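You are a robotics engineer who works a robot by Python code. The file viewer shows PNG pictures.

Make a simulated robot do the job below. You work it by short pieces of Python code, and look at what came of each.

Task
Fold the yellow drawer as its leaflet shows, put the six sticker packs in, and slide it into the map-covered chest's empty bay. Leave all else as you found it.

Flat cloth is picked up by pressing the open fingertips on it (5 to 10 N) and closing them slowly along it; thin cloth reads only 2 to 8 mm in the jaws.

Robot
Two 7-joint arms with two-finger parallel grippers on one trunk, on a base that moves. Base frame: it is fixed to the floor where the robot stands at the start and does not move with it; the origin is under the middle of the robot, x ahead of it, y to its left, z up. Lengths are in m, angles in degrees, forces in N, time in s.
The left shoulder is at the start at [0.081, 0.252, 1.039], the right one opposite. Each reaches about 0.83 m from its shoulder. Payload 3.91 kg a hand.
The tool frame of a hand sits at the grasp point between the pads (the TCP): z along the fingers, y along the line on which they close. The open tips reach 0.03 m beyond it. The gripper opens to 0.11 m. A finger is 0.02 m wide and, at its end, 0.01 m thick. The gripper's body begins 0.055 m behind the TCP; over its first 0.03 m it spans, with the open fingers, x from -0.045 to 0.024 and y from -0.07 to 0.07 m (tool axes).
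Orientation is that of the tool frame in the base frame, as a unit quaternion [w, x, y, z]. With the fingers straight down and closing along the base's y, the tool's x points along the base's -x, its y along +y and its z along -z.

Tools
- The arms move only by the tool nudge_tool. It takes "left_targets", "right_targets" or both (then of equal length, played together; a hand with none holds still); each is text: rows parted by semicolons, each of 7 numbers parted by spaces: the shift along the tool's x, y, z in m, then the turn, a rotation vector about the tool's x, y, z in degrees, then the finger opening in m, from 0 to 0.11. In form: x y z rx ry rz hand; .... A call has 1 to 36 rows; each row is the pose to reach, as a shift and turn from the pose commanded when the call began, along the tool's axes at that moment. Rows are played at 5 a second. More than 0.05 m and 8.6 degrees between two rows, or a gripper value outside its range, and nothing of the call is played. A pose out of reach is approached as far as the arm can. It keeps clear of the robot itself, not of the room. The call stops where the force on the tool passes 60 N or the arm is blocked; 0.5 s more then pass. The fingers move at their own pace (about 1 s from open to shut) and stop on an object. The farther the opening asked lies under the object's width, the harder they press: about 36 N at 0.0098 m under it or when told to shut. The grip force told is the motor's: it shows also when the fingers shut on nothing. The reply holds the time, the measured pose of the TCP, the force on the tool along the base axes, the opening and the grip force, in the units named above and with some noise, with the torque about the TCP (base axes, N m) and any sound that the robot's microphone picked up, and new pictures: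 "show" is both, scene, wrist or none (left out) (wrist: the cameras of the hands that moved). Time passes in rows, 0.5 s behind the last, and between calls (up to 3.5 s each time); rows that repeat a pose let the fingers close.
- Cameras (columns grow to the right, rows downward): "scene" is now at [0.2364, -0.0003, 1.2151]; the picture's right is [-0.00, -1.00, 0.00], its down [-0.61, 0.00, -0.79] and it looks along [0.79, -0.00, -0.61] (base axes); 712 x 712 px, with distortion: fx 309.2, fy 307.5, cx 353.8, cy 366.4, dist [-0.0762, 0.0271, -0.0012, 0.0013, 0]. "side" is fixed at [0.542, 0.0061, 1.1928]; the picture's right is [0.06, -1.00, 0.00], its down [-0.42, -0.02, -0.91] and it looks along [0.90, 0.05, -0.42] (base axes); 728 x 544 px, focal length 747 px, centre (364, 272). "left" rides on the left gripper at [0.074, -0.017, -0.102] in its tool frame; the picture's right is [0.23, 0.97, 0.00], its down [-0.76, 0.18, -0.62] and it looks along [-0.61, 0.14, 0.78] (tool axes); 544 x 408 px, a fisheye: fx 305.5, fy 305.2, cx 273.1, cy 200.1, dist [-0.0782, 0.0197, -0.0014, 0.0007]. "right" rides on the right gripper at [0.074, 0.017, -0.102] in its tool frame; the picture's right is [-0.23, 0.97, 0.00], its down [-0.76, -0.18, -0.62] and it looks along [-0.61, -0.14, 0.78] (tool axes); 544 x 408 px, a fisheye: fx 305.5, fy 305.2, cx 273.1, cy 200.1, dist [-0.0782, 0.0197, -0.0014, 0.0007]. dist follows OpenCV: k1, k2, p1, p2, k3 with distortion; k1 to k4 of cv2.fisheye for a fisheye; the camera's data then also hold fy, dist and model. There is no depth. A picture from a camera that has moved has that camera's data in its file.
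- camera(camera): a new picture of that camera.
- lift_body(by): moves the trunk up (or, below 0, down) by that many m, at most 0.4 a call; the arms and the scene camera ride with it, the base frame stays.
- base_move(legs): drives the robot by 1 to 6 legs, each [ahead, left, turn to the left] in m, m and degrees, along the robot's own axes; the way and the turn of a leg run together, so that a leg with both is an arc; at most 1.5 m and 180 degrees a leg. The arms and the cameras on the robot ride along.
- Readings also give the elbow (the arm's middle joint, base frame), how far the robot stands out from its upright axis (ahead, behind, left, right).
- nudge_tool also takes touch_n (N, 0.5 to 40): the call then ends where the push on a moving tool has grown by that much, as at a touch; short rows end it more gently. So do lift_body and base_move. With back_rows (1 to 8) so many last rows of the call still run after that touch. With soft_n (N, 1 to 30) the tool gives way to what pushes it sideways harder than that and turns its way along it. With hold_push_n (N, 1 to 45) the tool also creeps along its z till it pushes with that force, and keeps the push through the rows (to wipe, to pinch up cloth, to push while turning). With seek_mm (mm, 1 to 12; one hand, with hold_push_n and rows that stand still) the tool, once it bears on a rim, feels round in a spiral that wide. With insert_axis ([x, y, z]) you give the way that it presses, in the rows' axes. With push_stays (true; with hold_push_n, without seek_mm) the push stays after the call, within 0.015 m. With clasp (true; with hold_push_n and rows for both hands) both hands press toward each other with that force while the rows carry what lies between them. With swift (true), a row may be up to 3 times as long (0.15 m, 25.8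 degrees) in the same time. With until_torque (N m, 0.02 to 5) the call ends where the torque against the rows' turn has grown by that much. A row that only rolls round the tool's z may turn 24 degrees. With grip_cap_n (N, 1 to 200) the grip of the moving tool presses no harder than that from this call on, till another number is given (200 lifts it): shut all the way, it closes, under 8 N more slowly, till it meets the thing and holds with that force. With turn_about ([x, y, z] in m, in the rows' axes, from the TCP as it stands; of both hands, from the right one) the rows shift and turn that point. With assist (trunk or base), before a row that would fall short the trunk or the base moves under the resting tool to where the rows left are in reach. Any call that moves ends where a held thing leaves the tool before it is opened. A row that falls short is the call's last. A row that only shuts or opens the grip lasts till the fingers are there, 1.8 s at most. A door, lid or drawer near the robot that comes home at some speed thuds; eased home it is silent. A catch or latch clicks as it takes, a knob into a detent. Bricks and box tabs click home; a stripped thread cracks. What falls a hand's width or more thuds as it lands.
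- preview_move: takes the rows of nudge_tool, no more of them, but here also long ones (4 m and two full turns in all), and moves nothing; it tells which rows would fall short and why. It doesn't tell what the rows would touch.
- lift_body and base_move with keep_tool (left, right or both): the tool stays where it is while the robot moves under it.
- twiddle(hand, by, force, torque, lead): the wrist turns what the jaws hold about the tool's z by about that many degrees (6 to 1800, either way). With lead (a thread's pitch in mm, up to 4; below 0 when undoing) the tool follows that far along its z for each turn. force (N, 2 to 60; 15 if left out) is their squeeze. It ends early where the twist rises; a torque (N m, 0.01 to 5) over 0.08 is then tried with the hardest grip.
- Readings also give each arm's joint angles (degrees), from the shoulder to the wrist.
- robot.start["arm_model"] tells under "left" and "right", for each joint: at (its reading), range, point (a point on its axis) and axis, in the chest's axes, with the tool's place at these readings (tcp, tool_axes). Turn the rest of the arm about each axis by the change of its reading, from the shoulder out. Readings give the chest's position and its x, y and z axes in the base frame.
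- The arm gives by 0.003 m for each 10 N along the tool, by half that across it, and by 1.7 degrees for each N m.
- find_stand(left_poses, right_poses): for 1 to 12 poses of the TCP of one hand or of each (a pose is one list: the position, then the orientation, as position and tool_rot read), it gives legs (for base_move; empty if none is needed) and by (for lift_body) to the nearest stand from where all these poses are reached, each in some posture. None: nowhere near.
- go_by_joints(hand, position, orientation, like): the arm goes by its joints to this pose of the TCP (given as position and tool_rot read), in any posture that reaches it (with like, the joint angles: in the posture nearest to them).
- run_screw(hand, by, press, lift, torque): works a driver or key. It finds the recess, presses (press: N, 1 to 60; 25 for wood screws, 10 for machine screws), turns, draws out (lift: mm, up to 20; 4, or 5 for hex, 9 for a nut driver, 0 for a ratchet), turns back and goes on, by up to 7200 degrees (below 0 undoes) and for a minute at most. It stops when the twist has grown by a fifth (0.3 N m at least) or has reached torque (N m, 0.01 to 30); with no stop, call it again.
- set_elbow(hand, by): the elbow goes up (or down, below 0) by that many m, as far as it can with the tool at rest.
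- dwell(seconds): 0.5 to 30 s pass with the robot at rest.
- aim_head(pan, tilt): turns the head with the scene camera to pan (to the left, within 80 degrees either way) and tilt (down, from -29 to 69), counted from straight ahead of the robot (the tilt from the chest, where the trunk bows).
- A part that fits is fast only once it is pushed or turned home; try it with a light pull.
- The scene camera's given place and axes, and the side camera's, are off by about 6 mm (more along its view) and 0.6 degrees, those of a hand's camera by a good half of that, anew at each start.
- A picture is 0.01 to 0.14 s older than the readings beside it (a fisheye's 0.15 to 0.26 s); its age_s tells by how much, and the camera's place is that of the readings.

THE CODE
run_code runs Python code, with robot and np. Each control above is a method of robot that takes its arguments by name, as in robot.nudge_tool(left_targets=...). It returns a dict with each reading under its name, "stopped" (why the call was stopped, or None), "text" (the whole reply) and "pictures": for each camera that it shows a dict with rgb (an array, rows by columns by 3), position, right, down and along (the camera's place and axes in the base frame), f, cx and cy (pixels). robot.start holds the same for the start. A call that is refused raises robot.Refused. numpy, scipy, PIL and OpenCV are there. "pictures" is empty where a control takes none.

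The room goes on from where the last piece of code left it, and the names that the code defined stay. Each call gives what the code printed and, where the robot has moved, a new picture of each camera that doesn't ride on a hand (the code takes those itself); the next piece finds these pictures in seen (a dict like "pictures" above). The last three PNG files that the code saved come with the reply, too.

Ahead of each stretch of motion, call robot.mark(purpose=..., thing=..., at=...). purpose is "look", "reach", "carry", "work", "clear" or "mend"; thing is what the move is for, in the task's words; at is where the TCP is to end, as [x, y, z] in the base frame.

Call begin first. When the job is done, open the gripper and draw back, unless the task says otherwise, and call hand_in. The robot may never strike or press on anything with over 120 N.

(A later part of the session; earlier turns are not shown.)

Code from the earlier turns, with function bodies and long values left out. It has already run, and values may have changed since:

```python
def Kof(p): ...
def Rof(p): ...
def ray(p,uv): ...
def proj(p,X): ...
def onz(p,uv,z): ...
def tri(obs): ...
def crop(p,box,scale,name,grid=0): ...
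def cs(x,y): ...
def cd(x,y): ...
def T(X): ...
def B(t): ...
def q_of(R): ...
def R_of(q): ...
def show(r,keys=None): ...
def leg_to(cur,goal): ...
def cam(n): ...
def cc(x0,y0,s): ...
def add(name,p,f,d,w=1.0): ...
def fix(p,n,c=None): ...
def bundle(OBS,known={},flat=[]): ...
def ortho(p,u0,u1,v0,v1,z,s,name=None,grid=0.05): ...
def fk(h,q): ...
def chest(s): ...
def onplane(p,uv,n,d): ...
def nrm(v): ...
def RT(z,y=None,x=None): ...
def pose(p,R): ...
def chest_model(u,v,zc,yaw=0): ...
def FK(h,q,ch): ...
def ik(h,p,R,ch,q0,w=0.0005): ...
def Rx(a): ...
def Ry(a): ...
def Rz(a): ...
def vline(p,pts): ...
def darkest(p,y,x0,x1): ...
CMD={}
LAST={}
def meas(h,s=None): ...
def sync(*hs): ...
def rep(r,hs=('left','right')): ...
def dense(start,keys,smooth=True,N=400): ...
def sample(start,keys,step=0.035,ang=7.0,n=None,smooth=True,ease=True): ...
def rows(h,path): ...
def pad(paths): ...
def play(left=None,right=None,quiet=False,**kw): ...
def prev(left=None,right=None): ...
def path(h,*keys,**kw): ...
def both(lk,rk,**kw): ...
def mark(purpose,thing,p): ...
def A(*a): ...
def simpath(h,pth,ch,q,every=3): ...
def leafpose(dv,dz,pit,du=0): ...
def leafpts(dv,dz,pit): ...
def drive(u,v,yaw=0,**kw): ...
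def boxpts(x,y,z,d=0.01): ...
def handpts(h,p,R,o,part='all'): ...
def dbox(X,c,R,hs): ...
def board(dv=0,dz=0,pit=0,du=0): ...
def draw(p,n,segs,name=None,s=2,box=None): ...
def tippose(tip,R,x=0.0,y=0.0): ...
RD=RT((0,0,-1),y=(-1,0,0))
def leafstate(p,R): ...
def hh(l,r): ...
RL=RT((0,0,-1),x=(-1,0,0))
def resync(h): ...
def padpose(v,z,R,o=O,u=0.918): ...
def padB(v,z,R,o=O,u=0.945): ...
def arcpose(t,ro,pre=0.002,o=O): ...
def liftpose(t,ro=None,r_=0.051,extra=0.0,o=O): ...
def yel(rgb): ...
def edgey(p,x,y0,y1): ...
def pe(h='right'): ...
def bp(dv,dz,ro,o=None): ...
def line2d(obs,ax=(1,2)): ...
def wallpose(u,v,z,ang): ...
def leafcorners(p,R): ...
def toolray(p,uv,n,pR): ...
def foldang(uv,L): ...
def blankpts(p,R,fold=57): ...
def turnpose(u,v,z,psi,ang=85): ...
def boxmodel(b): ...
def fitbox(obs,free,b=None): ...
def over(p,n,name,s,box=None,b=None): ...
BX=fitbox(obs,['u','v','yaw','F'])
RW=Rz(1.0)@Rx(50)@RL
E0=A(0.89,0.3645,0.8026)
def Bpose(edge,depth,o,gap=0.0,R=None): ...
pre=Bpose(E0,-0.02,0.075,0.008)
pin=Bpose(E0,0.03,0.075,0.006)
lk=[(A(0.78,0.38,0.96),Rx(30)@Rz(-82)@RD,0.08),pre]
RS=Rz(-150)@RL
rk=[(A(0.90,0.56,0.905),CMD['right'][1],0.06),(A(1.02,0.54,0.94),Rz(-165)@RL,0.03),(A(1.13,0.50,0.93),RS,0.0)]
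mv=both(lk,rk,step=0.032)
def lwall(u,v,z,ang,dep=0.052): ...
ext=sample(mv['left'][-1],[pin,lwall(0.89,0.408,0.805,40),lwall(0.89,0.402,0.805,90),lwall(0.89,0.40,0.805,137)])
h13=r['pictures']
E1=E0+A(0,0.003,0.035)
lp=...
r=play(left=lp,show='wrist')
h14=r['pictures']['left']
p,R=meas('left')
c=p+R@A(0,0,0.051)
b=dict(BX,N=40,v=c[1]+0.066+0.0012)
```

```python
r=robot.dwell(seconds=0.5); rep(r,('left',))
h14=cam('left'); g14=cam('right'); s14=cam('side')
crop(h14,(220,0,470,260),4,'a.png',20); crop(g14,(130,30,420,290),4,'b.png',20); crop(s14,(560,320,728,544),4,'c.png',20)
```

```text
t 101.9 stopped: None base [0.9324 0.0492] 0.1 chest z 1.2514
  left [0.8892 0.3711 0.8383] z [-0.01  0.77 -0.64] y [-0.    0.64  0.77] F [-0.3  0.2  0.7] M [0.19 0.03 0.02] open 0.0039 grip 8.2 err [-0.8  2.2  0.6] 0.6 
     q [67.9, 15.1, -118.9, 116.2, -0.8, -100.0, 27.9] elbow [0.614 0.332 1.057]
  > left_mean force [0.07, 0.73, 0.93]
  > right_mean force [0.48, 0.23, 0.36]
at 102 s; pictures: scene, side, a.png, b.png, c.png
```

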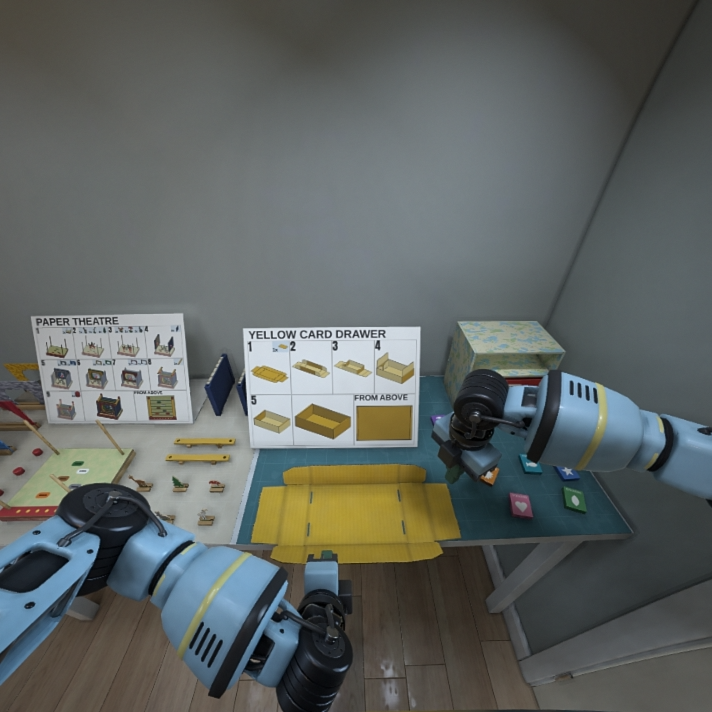

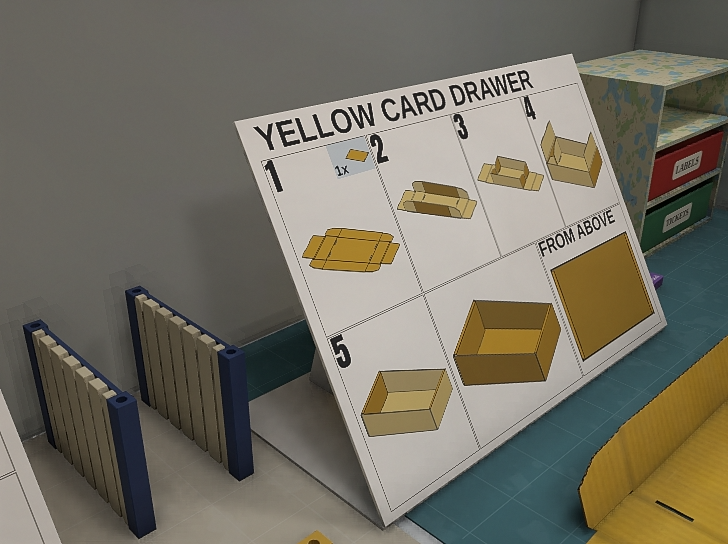

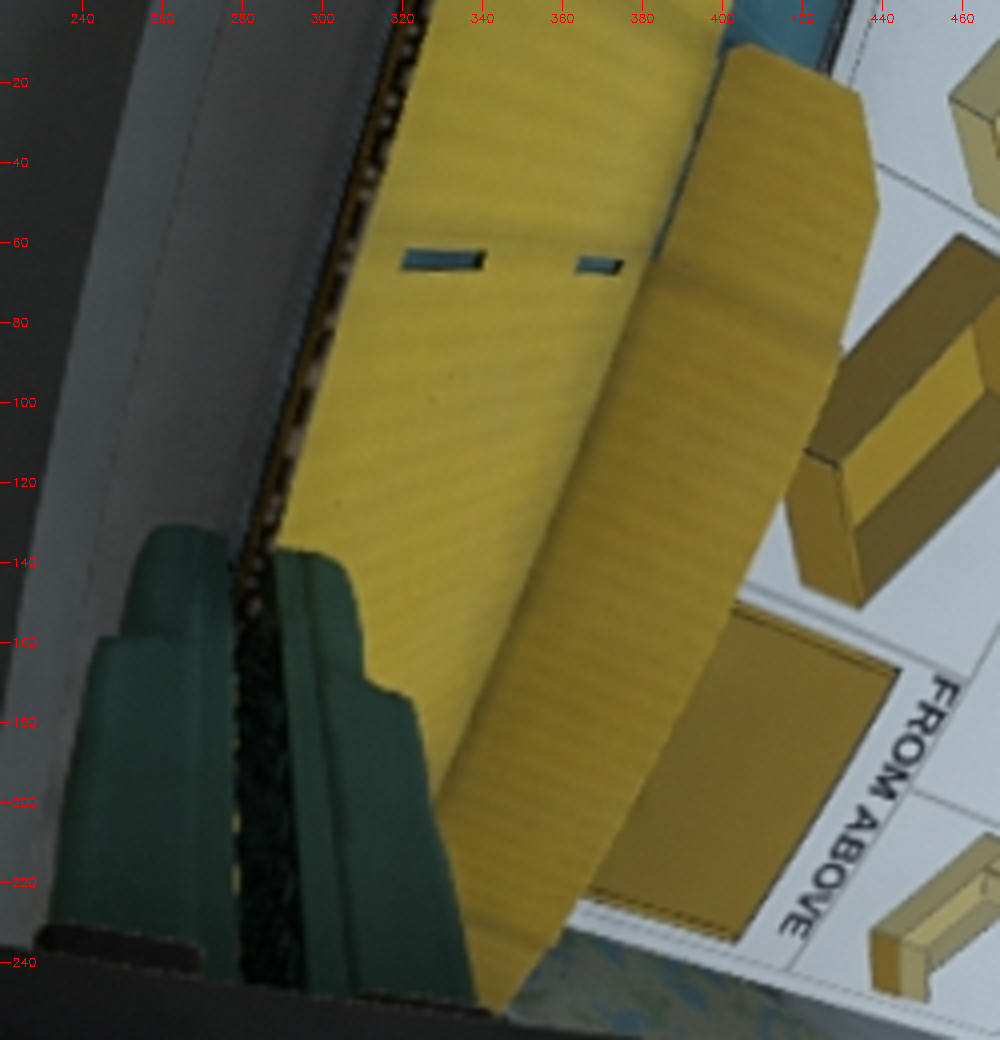

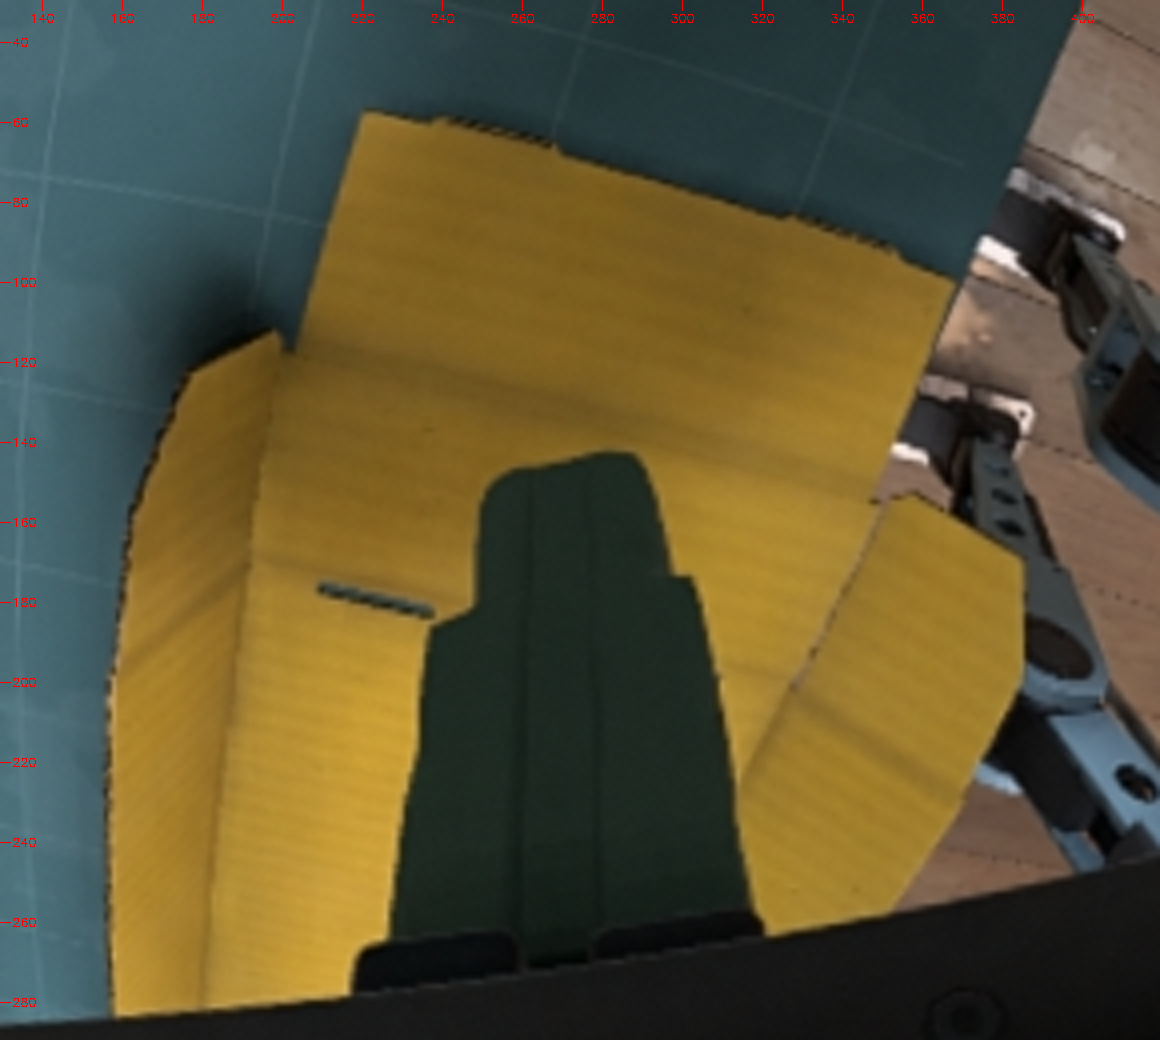

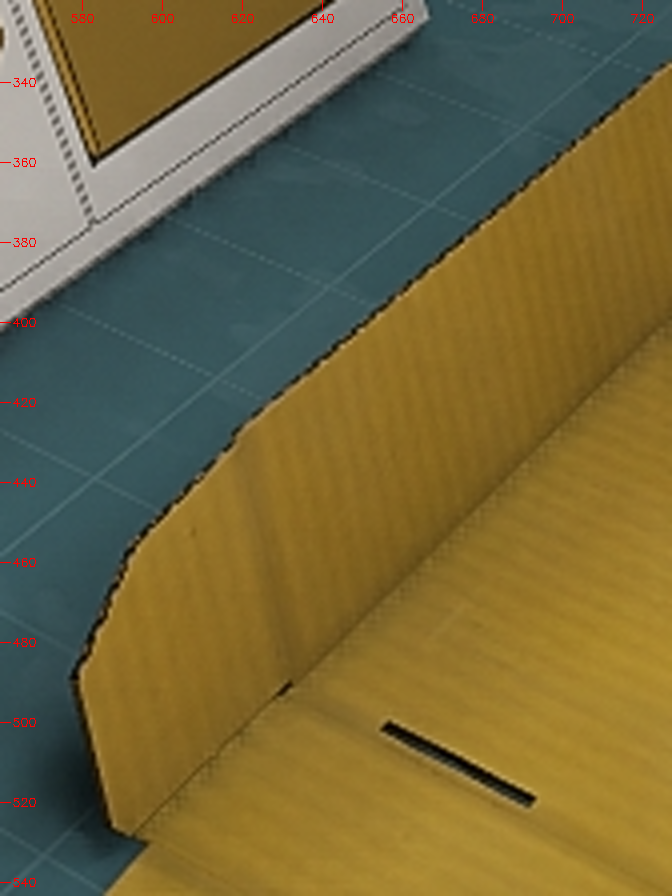

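```python
fl=cc(220,0,4); fr=cc(130,30,4); hl=fix(h14,'left'); hr=fix(g14,'right'); p,R=meas('left')
ed=line2d([(hl,fl(300,415)),(hl,fl(262,560)),(hr,fr(962,802)),(hr,fr(915,875))]); print('edge',ed,R.T@(A(p[0],*ed)-p))
for nm,o in(('slotLf far',[(hl,fl(621,266)),(fix(s14,'side'),cc(560,320,4)(385,725))]),('slotLf near',[(hl,fl(577,263)),(fix(s14,'side'),cc(560,320,4)(533,801))])):
    X,e=tri(o); print(nm,T(X),e)
for z in(0.804,0.81,0.815): print(z,T(onz(hl,fl(402,261),z)),T(onz(hl,fl(485,261),z)),T(onz(hr,fr(793,686),z)),T(onz(hr,fr(320,588),z)))
print(r['text'][:600])
```

```text
edge [0.3768 0.8298] [-0.0001 -0.0029  0.0098]
slotLf far [0.8462 0.5318 0.803 ] [2.0376023669411993, 2.492905921126073]
slotLf near [0.8461 0.5041 0.8039] [2.1440450306414656, 2.472741343825602]
0.804 [0.846  0.4338 0.804 ] [0.8454 0.4604 0.804 ] [1.04   0.4205 0.804 ] [1.0359 0.5358 0.804 ]
0.81 [0.8438 0.4229 0.81  ] [0.8433 0.4476 0.81  ] [1.0443 0.4232 0.81  ] [1.0403 0.5354 0.81  ]
0.815 [0.8421 0.4138 0.815 ] [0.8416 0.437  0.815 ] [1.0478 0.4254 0.815 ] [1.044  0.5351 0.815 ]
time: 101.9
left_position: [0.905, -0.3306, 0.8383]
left_tool_rot: [0.151, 0.327, 0.845, 0.396]
left_contact_force: [-0.1, 0.4, 0.7]
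left_mean force: [0.07, 0.73, 0.93]
left_ft_torque: [0.16, -0.11, 0.02]
left_opening: 0.0039
left_grasp_force: 8.2
left_joint angles: [67.9, 15.1, -118.9, 116.2, -0.8, -100.0, 27.9]
left_elbow: [0.6769, -0.1726, 1.0573]
right_position: [1.1688, -0.3988, 0.932]
right_tool_rot: [-0.004, 0.993, -0.115, 0.0]
right_contact_force: [0.0, -1.1, -0.2]
right_mean force: [0.48, 0.23, 0.36]
right_ft_torque: [0.0, -0.01, 0.01]
right_opening: 0.0001
right_grasp_force: 27.9
rig
at 102 s; pictures: none, as the robot has not moved
```

```python
sync('left'); DL=0.0615
p0,R0,_=CMD['left']
mark('work','yellow drawer: second side wall',lwall(0.889,0.40,0.805,137,DL)[0])
r=play(left=[[p0+A(0,-0.001,0.003),R0,0.0],[p0+A(0,-0.002,0.006),R0,0.0],[p0+A(0,-0.002,0.006),R0,0.0]])
```

```text
t 102.8 stopped: None base [0.9324 0.0492] 0.1 chest z 1.2514
  left [0.8879 0.3668 0.8449] z [-0.01  0.77 -0.64] y [-0.    0.64  0.77] F [-0.6  1.5 -0.1] M [0.17 0.02 0.  ] open 0.0033 grip 6.8 err [-1.2 -2.3  0.6] 0.0 
     q [68.1, 15.2, -118.5, 117.5, -0.6, -101.1, 27.6] elbow [0.618 0.332 1.057]
  > left joints allow a turn about the tool's z of: [240.0, -200.0]
at 103 s; pictures: scene, side
```

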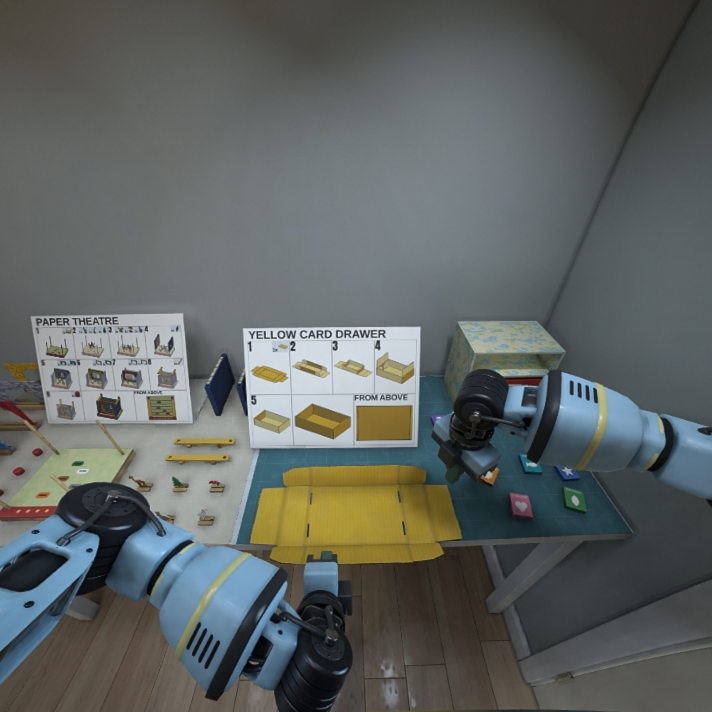

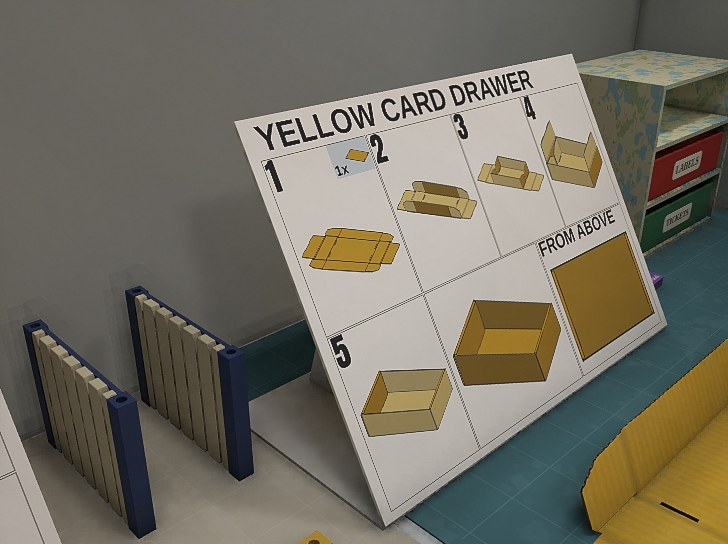

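```python
p0,R0,_=CMD['left']
r=play(left=[[p0,R0,0.0]],grip_cap_n=30)
```

```text
t 103.4 stopped: None base [0.9324 0.0492] 0.1 chest z 1.2514
  left [0.888  0.367  0.8453] z [-0.01  0.77 -0.64] y [-0.    0.64  0.77] F [ 1.1 -0.1  1.3] M [0.22 0.01 0.  ] open 0.0007 grip 35.8 err [-1.2 -2.1  1. ] 0.1 
     q [68.1, 15.3, -118.4, 117.6, -0.3, -101.0, 27.5] elbow [0.615 0.337 1.057]
  > left joints allow a turn about the tool's z of: [240.0, -200.0]
  > left_mean force [0.51, 0.43, 0.9]
  > right_mean force [-0.16, 0.08, 0.11]
at 103 s; pictures: scene, side
```

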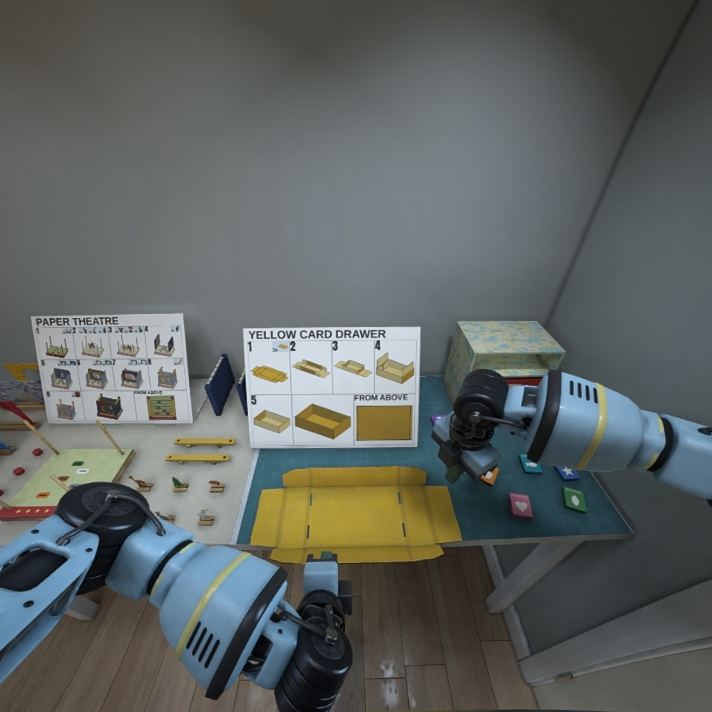

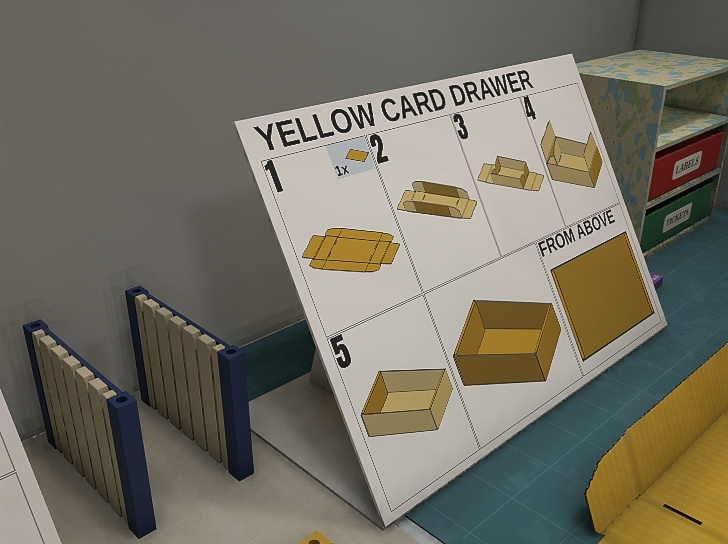

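```python
sync('left')
lp=path('left',lwall(0.888,0.408,0.8055,65,DL),lwall(0.888,0.402,0.8052,90,DL),lwall(0.888,0.399,0.805,115,DL),lwall(0.888,0.398,0.805,137,DL),ang=7)
r=play(left=lp+[lp[-1]]*2,show='wrist')
g15=cam('right'); crop(g15,(130,30,420,290),4,'b.png',20); crop(r['pictures']['left'],(150,0,544,300),3,'a.png',20)
```

```text
t 106.9 stopped: None base [0.9323 0.0491] 0.1 chest z 1.2515
  left [0.8884 0.4432 0.8451] z [ 0.   -0.73 -0.68] y [-0.    0.68 -0.73] F [-0.6  0.4  0.3] M [ 0.06  0.04 -0.01] open 0.0007 grip 36.3 err [ 0.4  0.2 -1.8] 0.2 
     q [72.2, -0.2, -87.5, 40.3, 100.8, -105.5, -47.5] elbow [0.711 0.359 1.089]
  > left joints allow a turn about the tool's z of: [120.0, -220.0]
  > left_mean force [0.48, 0.61, 0.24]
  > right_mean force [0.07, 0.1, 0.13]
at 107 s; pictures: scene, side, b.png, a.png
```

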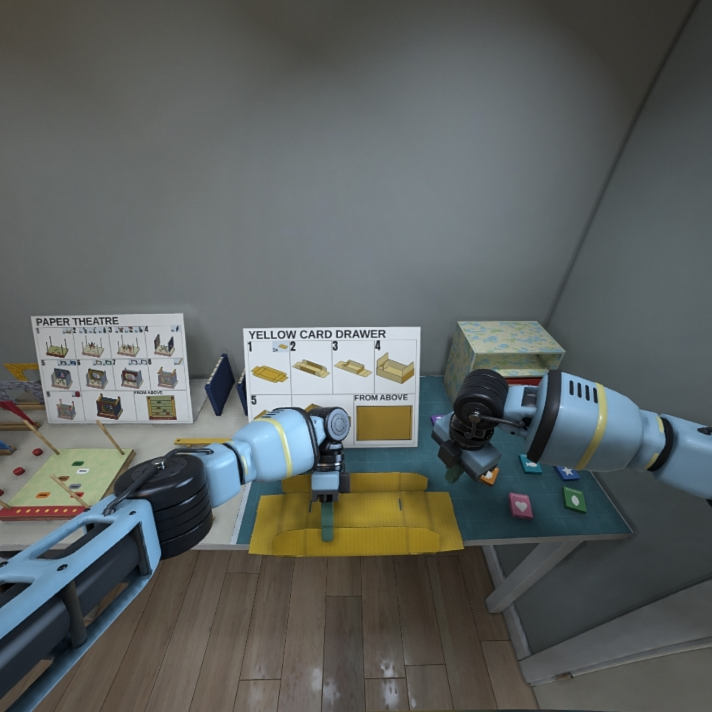

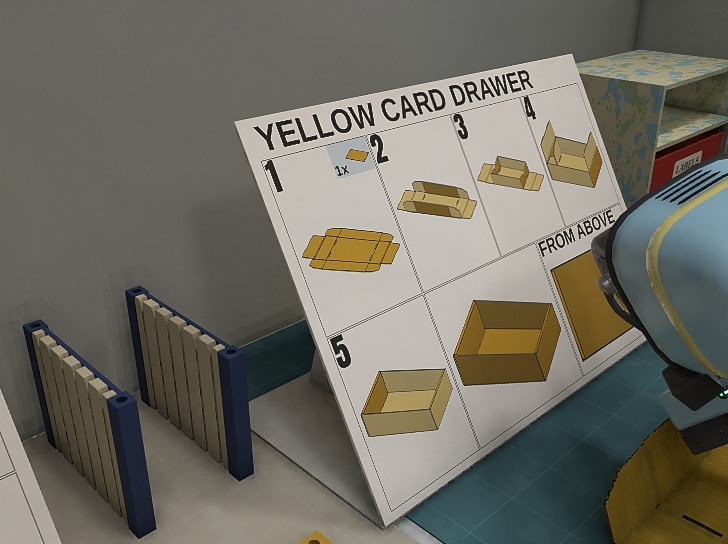

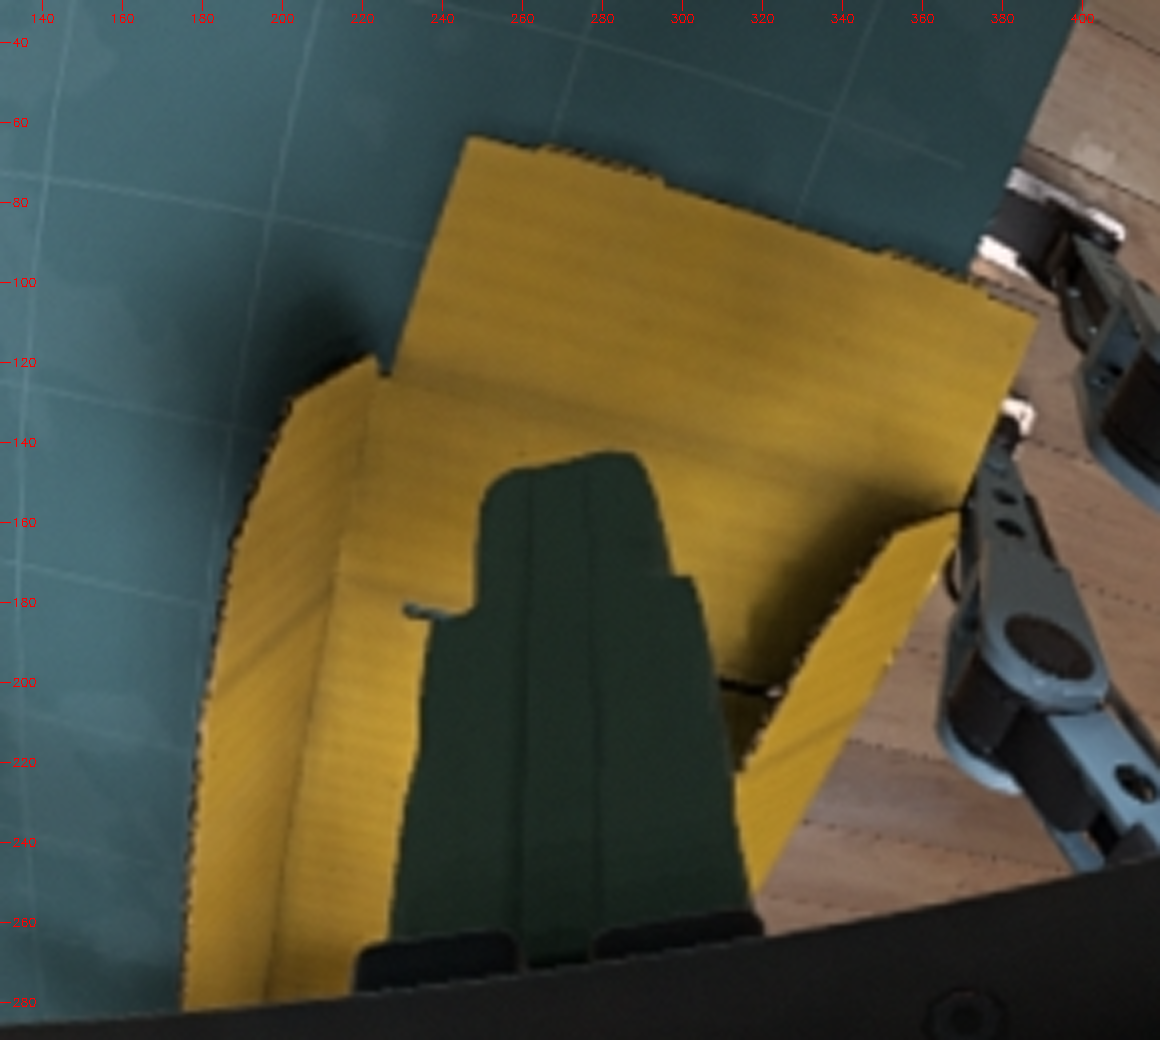

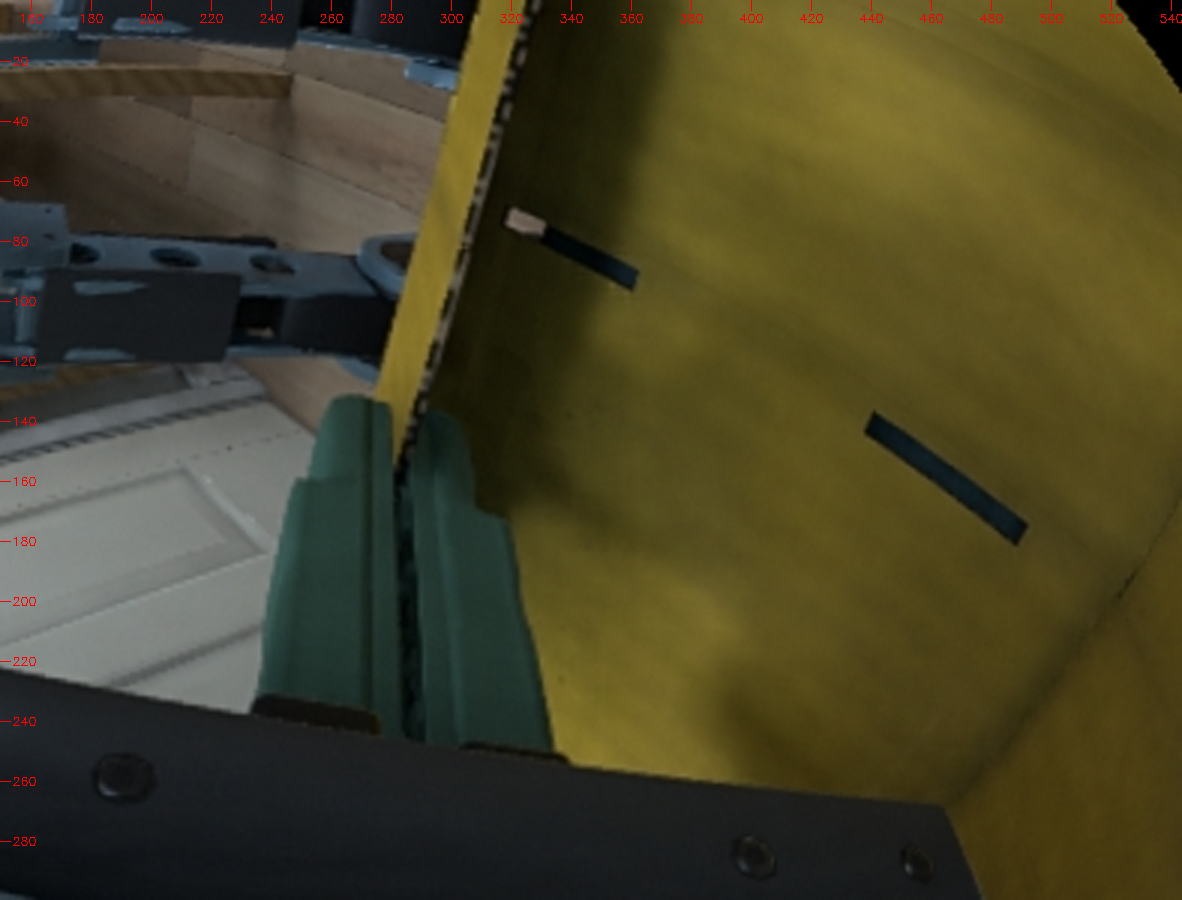

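```python
from PIL import Image
ps={n:cam(n) for n in('scene','left','right','side')}
for n in('scene','left','right'):
    Image.fromarray(ps[n]['rgb']).resize((ps[n]['rgb'].shape[1]*2,ps[n]['rgb'].shape[0]*2),Image.LANCZOS).save(f'/tmp/{n}.png')
rep(LAST['r'])
```

```text
t 106.9 stopped: None base [0.9323 0.0491] 0.1 chest z 1.2515
  left [0.8884 0.4432 0.8451] z [ 0.   -0.73 -0.68] y [-0.    0.68 -0.73] F [-0.6  0.4  0.3] M [ 0.06  0.04 -0.01] open 0.0007 grip 36.3 err [ 0.4  0.2 -1.8] 0.2 
     q [72.2, -0.2, -87.5, 40.3, 100.8, -105.5, -47.5] elbow [0.711 0.359 1.089]
  right [1.1291 0.4999 0.9322] z [-0.    0.01 -1.  ] y [ 0.49 -0.87 -0.01] F [-0.3 -0.3  0.6] M [0.01 0.01 0.02] open 0.0001 grip 27.8 err [-0.9 -0.1  2.2] 0.7 
     q [81.1, 41.2, -85.1, 100.8, -106.2, 84.4, 120.2] elbow [1.38  0.321 1.161]
  > left joints allow a turn about the tool's z of: [120.0, -220.0]
  > left_mean force [0.48, 0.61, 0.24]
  > right_mean force [0.07, 0.1, 0.13]
at 107 s; pictures: scene.png, left.png, right.png
```

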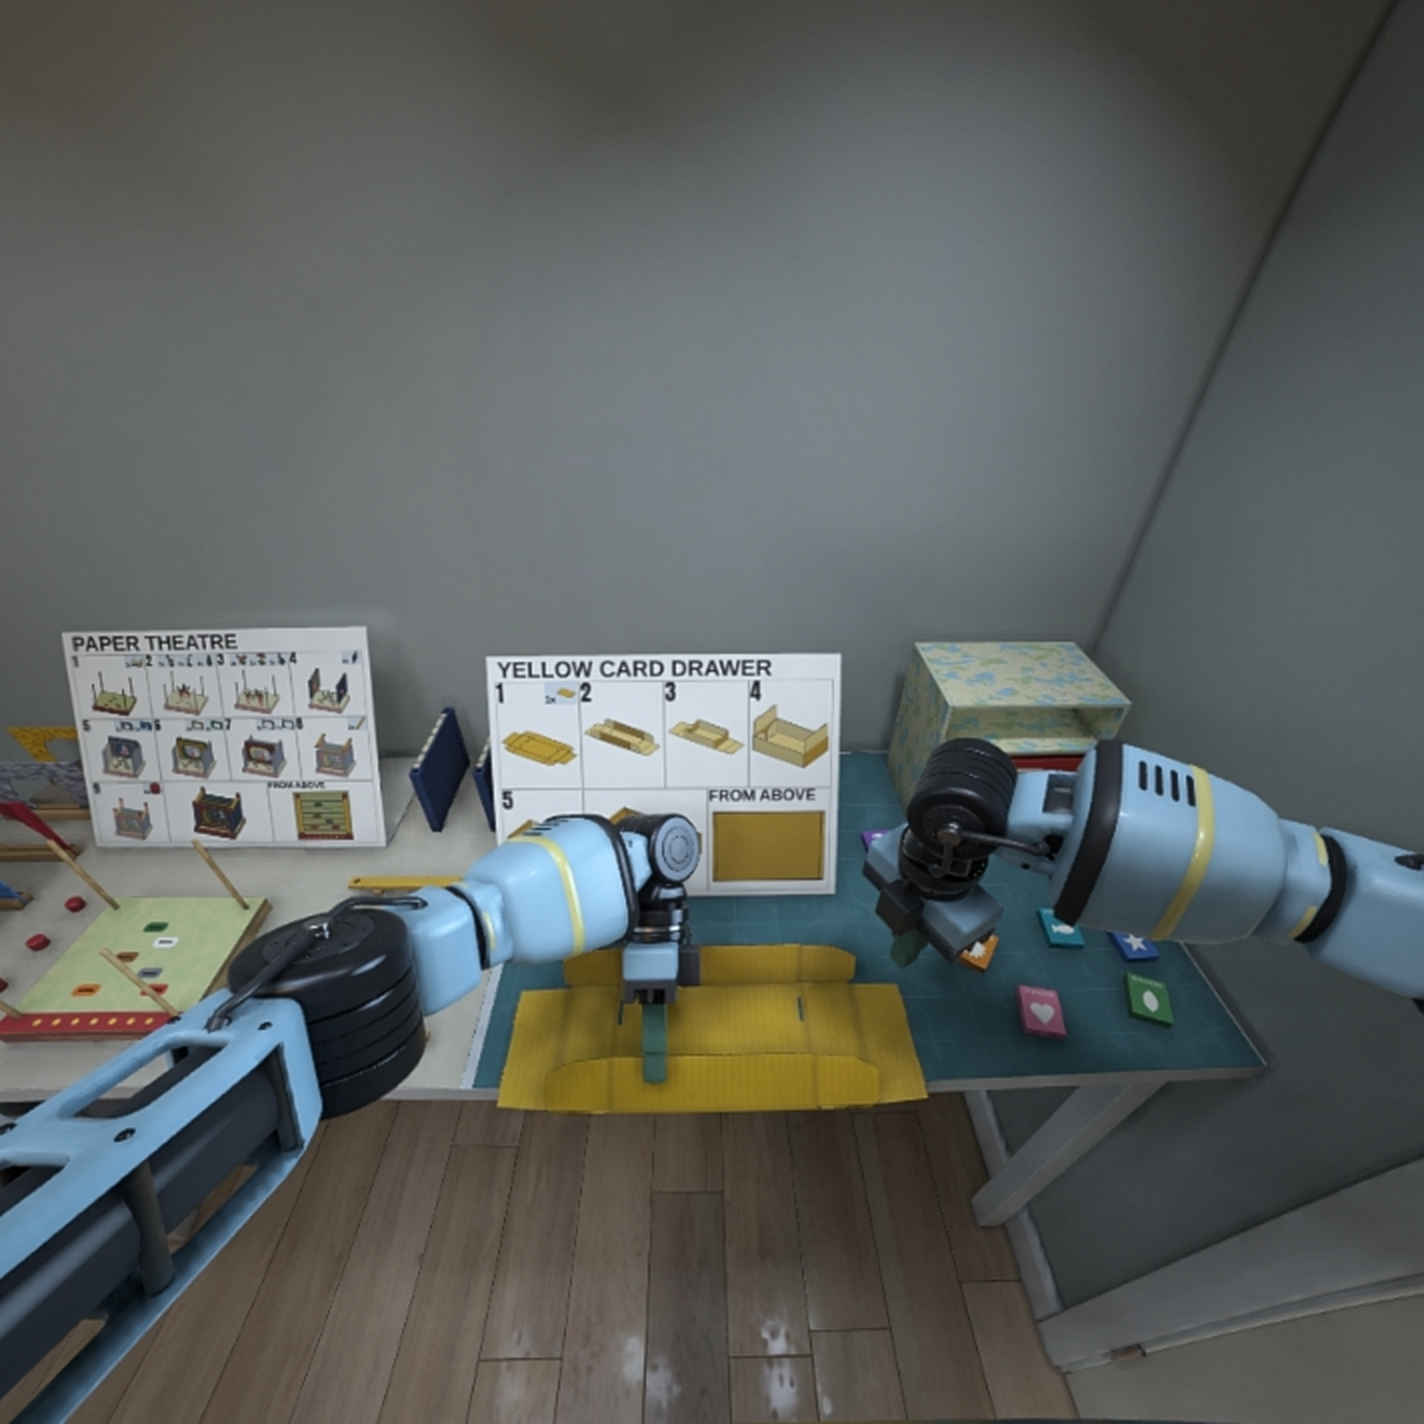

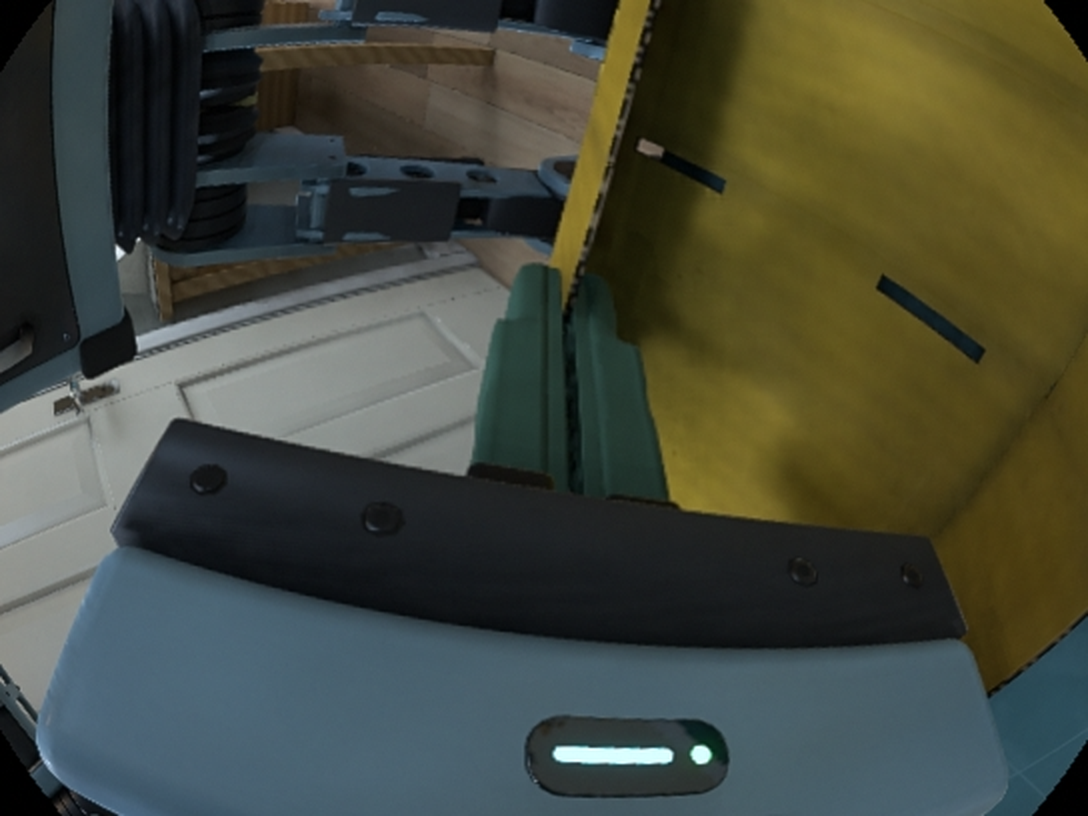

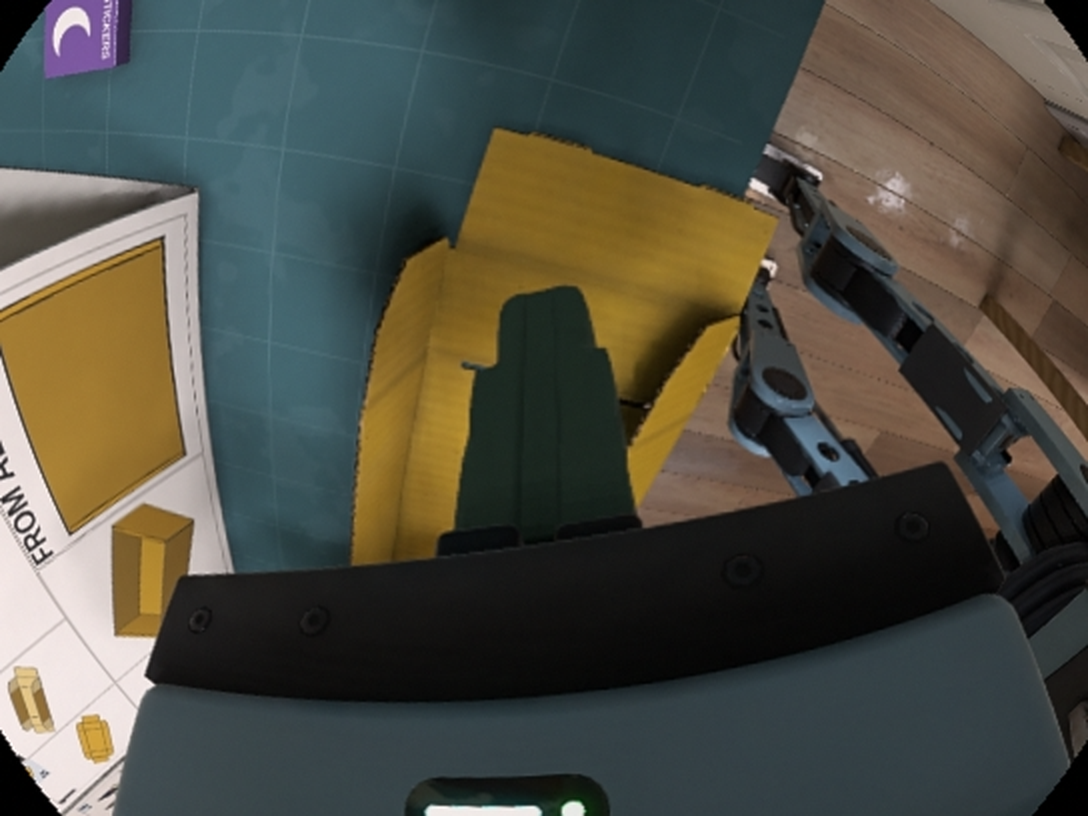

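```python
keys=[lwall(0.888,0.398,0.805,a,DL) for a in(125,113,101,90)]
mark('work','yellow drawer: near side wall',keys[-1][0])
P=path('left',*keys)
k=keys[-1]
P+= [[k[0],k[1],0.025],[k[0],k[1],0.05]]
r=play(left=P,show='none')
ps={n:cam(n) for n in('scene','left','right')}
crop(ps['scene'],(220,420,500,600),4,'/tmp/scene.png',20)
crop(ps['left'],(0,0,544,408),2,'/tmp/left.png',50)
crop(ps['right'],(0,0,544,408),2,'/tmp/right.png',50)
```

```text
t 109.4 stopped: None base [0.9324 0.0492] 0.1 chest z 1.2513
  left [0.8884 0.3972 0.8667] z [ 0. -0. -1.] y [-0.  1. -0.] F [0.  0.  0.1] M [-0.01  0.04 -0.01] open 0.05 grip 0.1 err [ 0.4 -0.8  0.2] 0.3 
     q [76.7, 21.2, -96.4, 105.3, 64.3, -81.8, -2.5] elbow [0.584 0.356 1.113]
  > left joints allow a turn about the tool's z of: [180.0, -200.0]
  > left_mean force [0.11, -0.15, 0.12]
  > right_mean force [-0.03, 0.31, 0.09]
at 109 s; pictures: scene, side, scene.png, left.png, right.png
```

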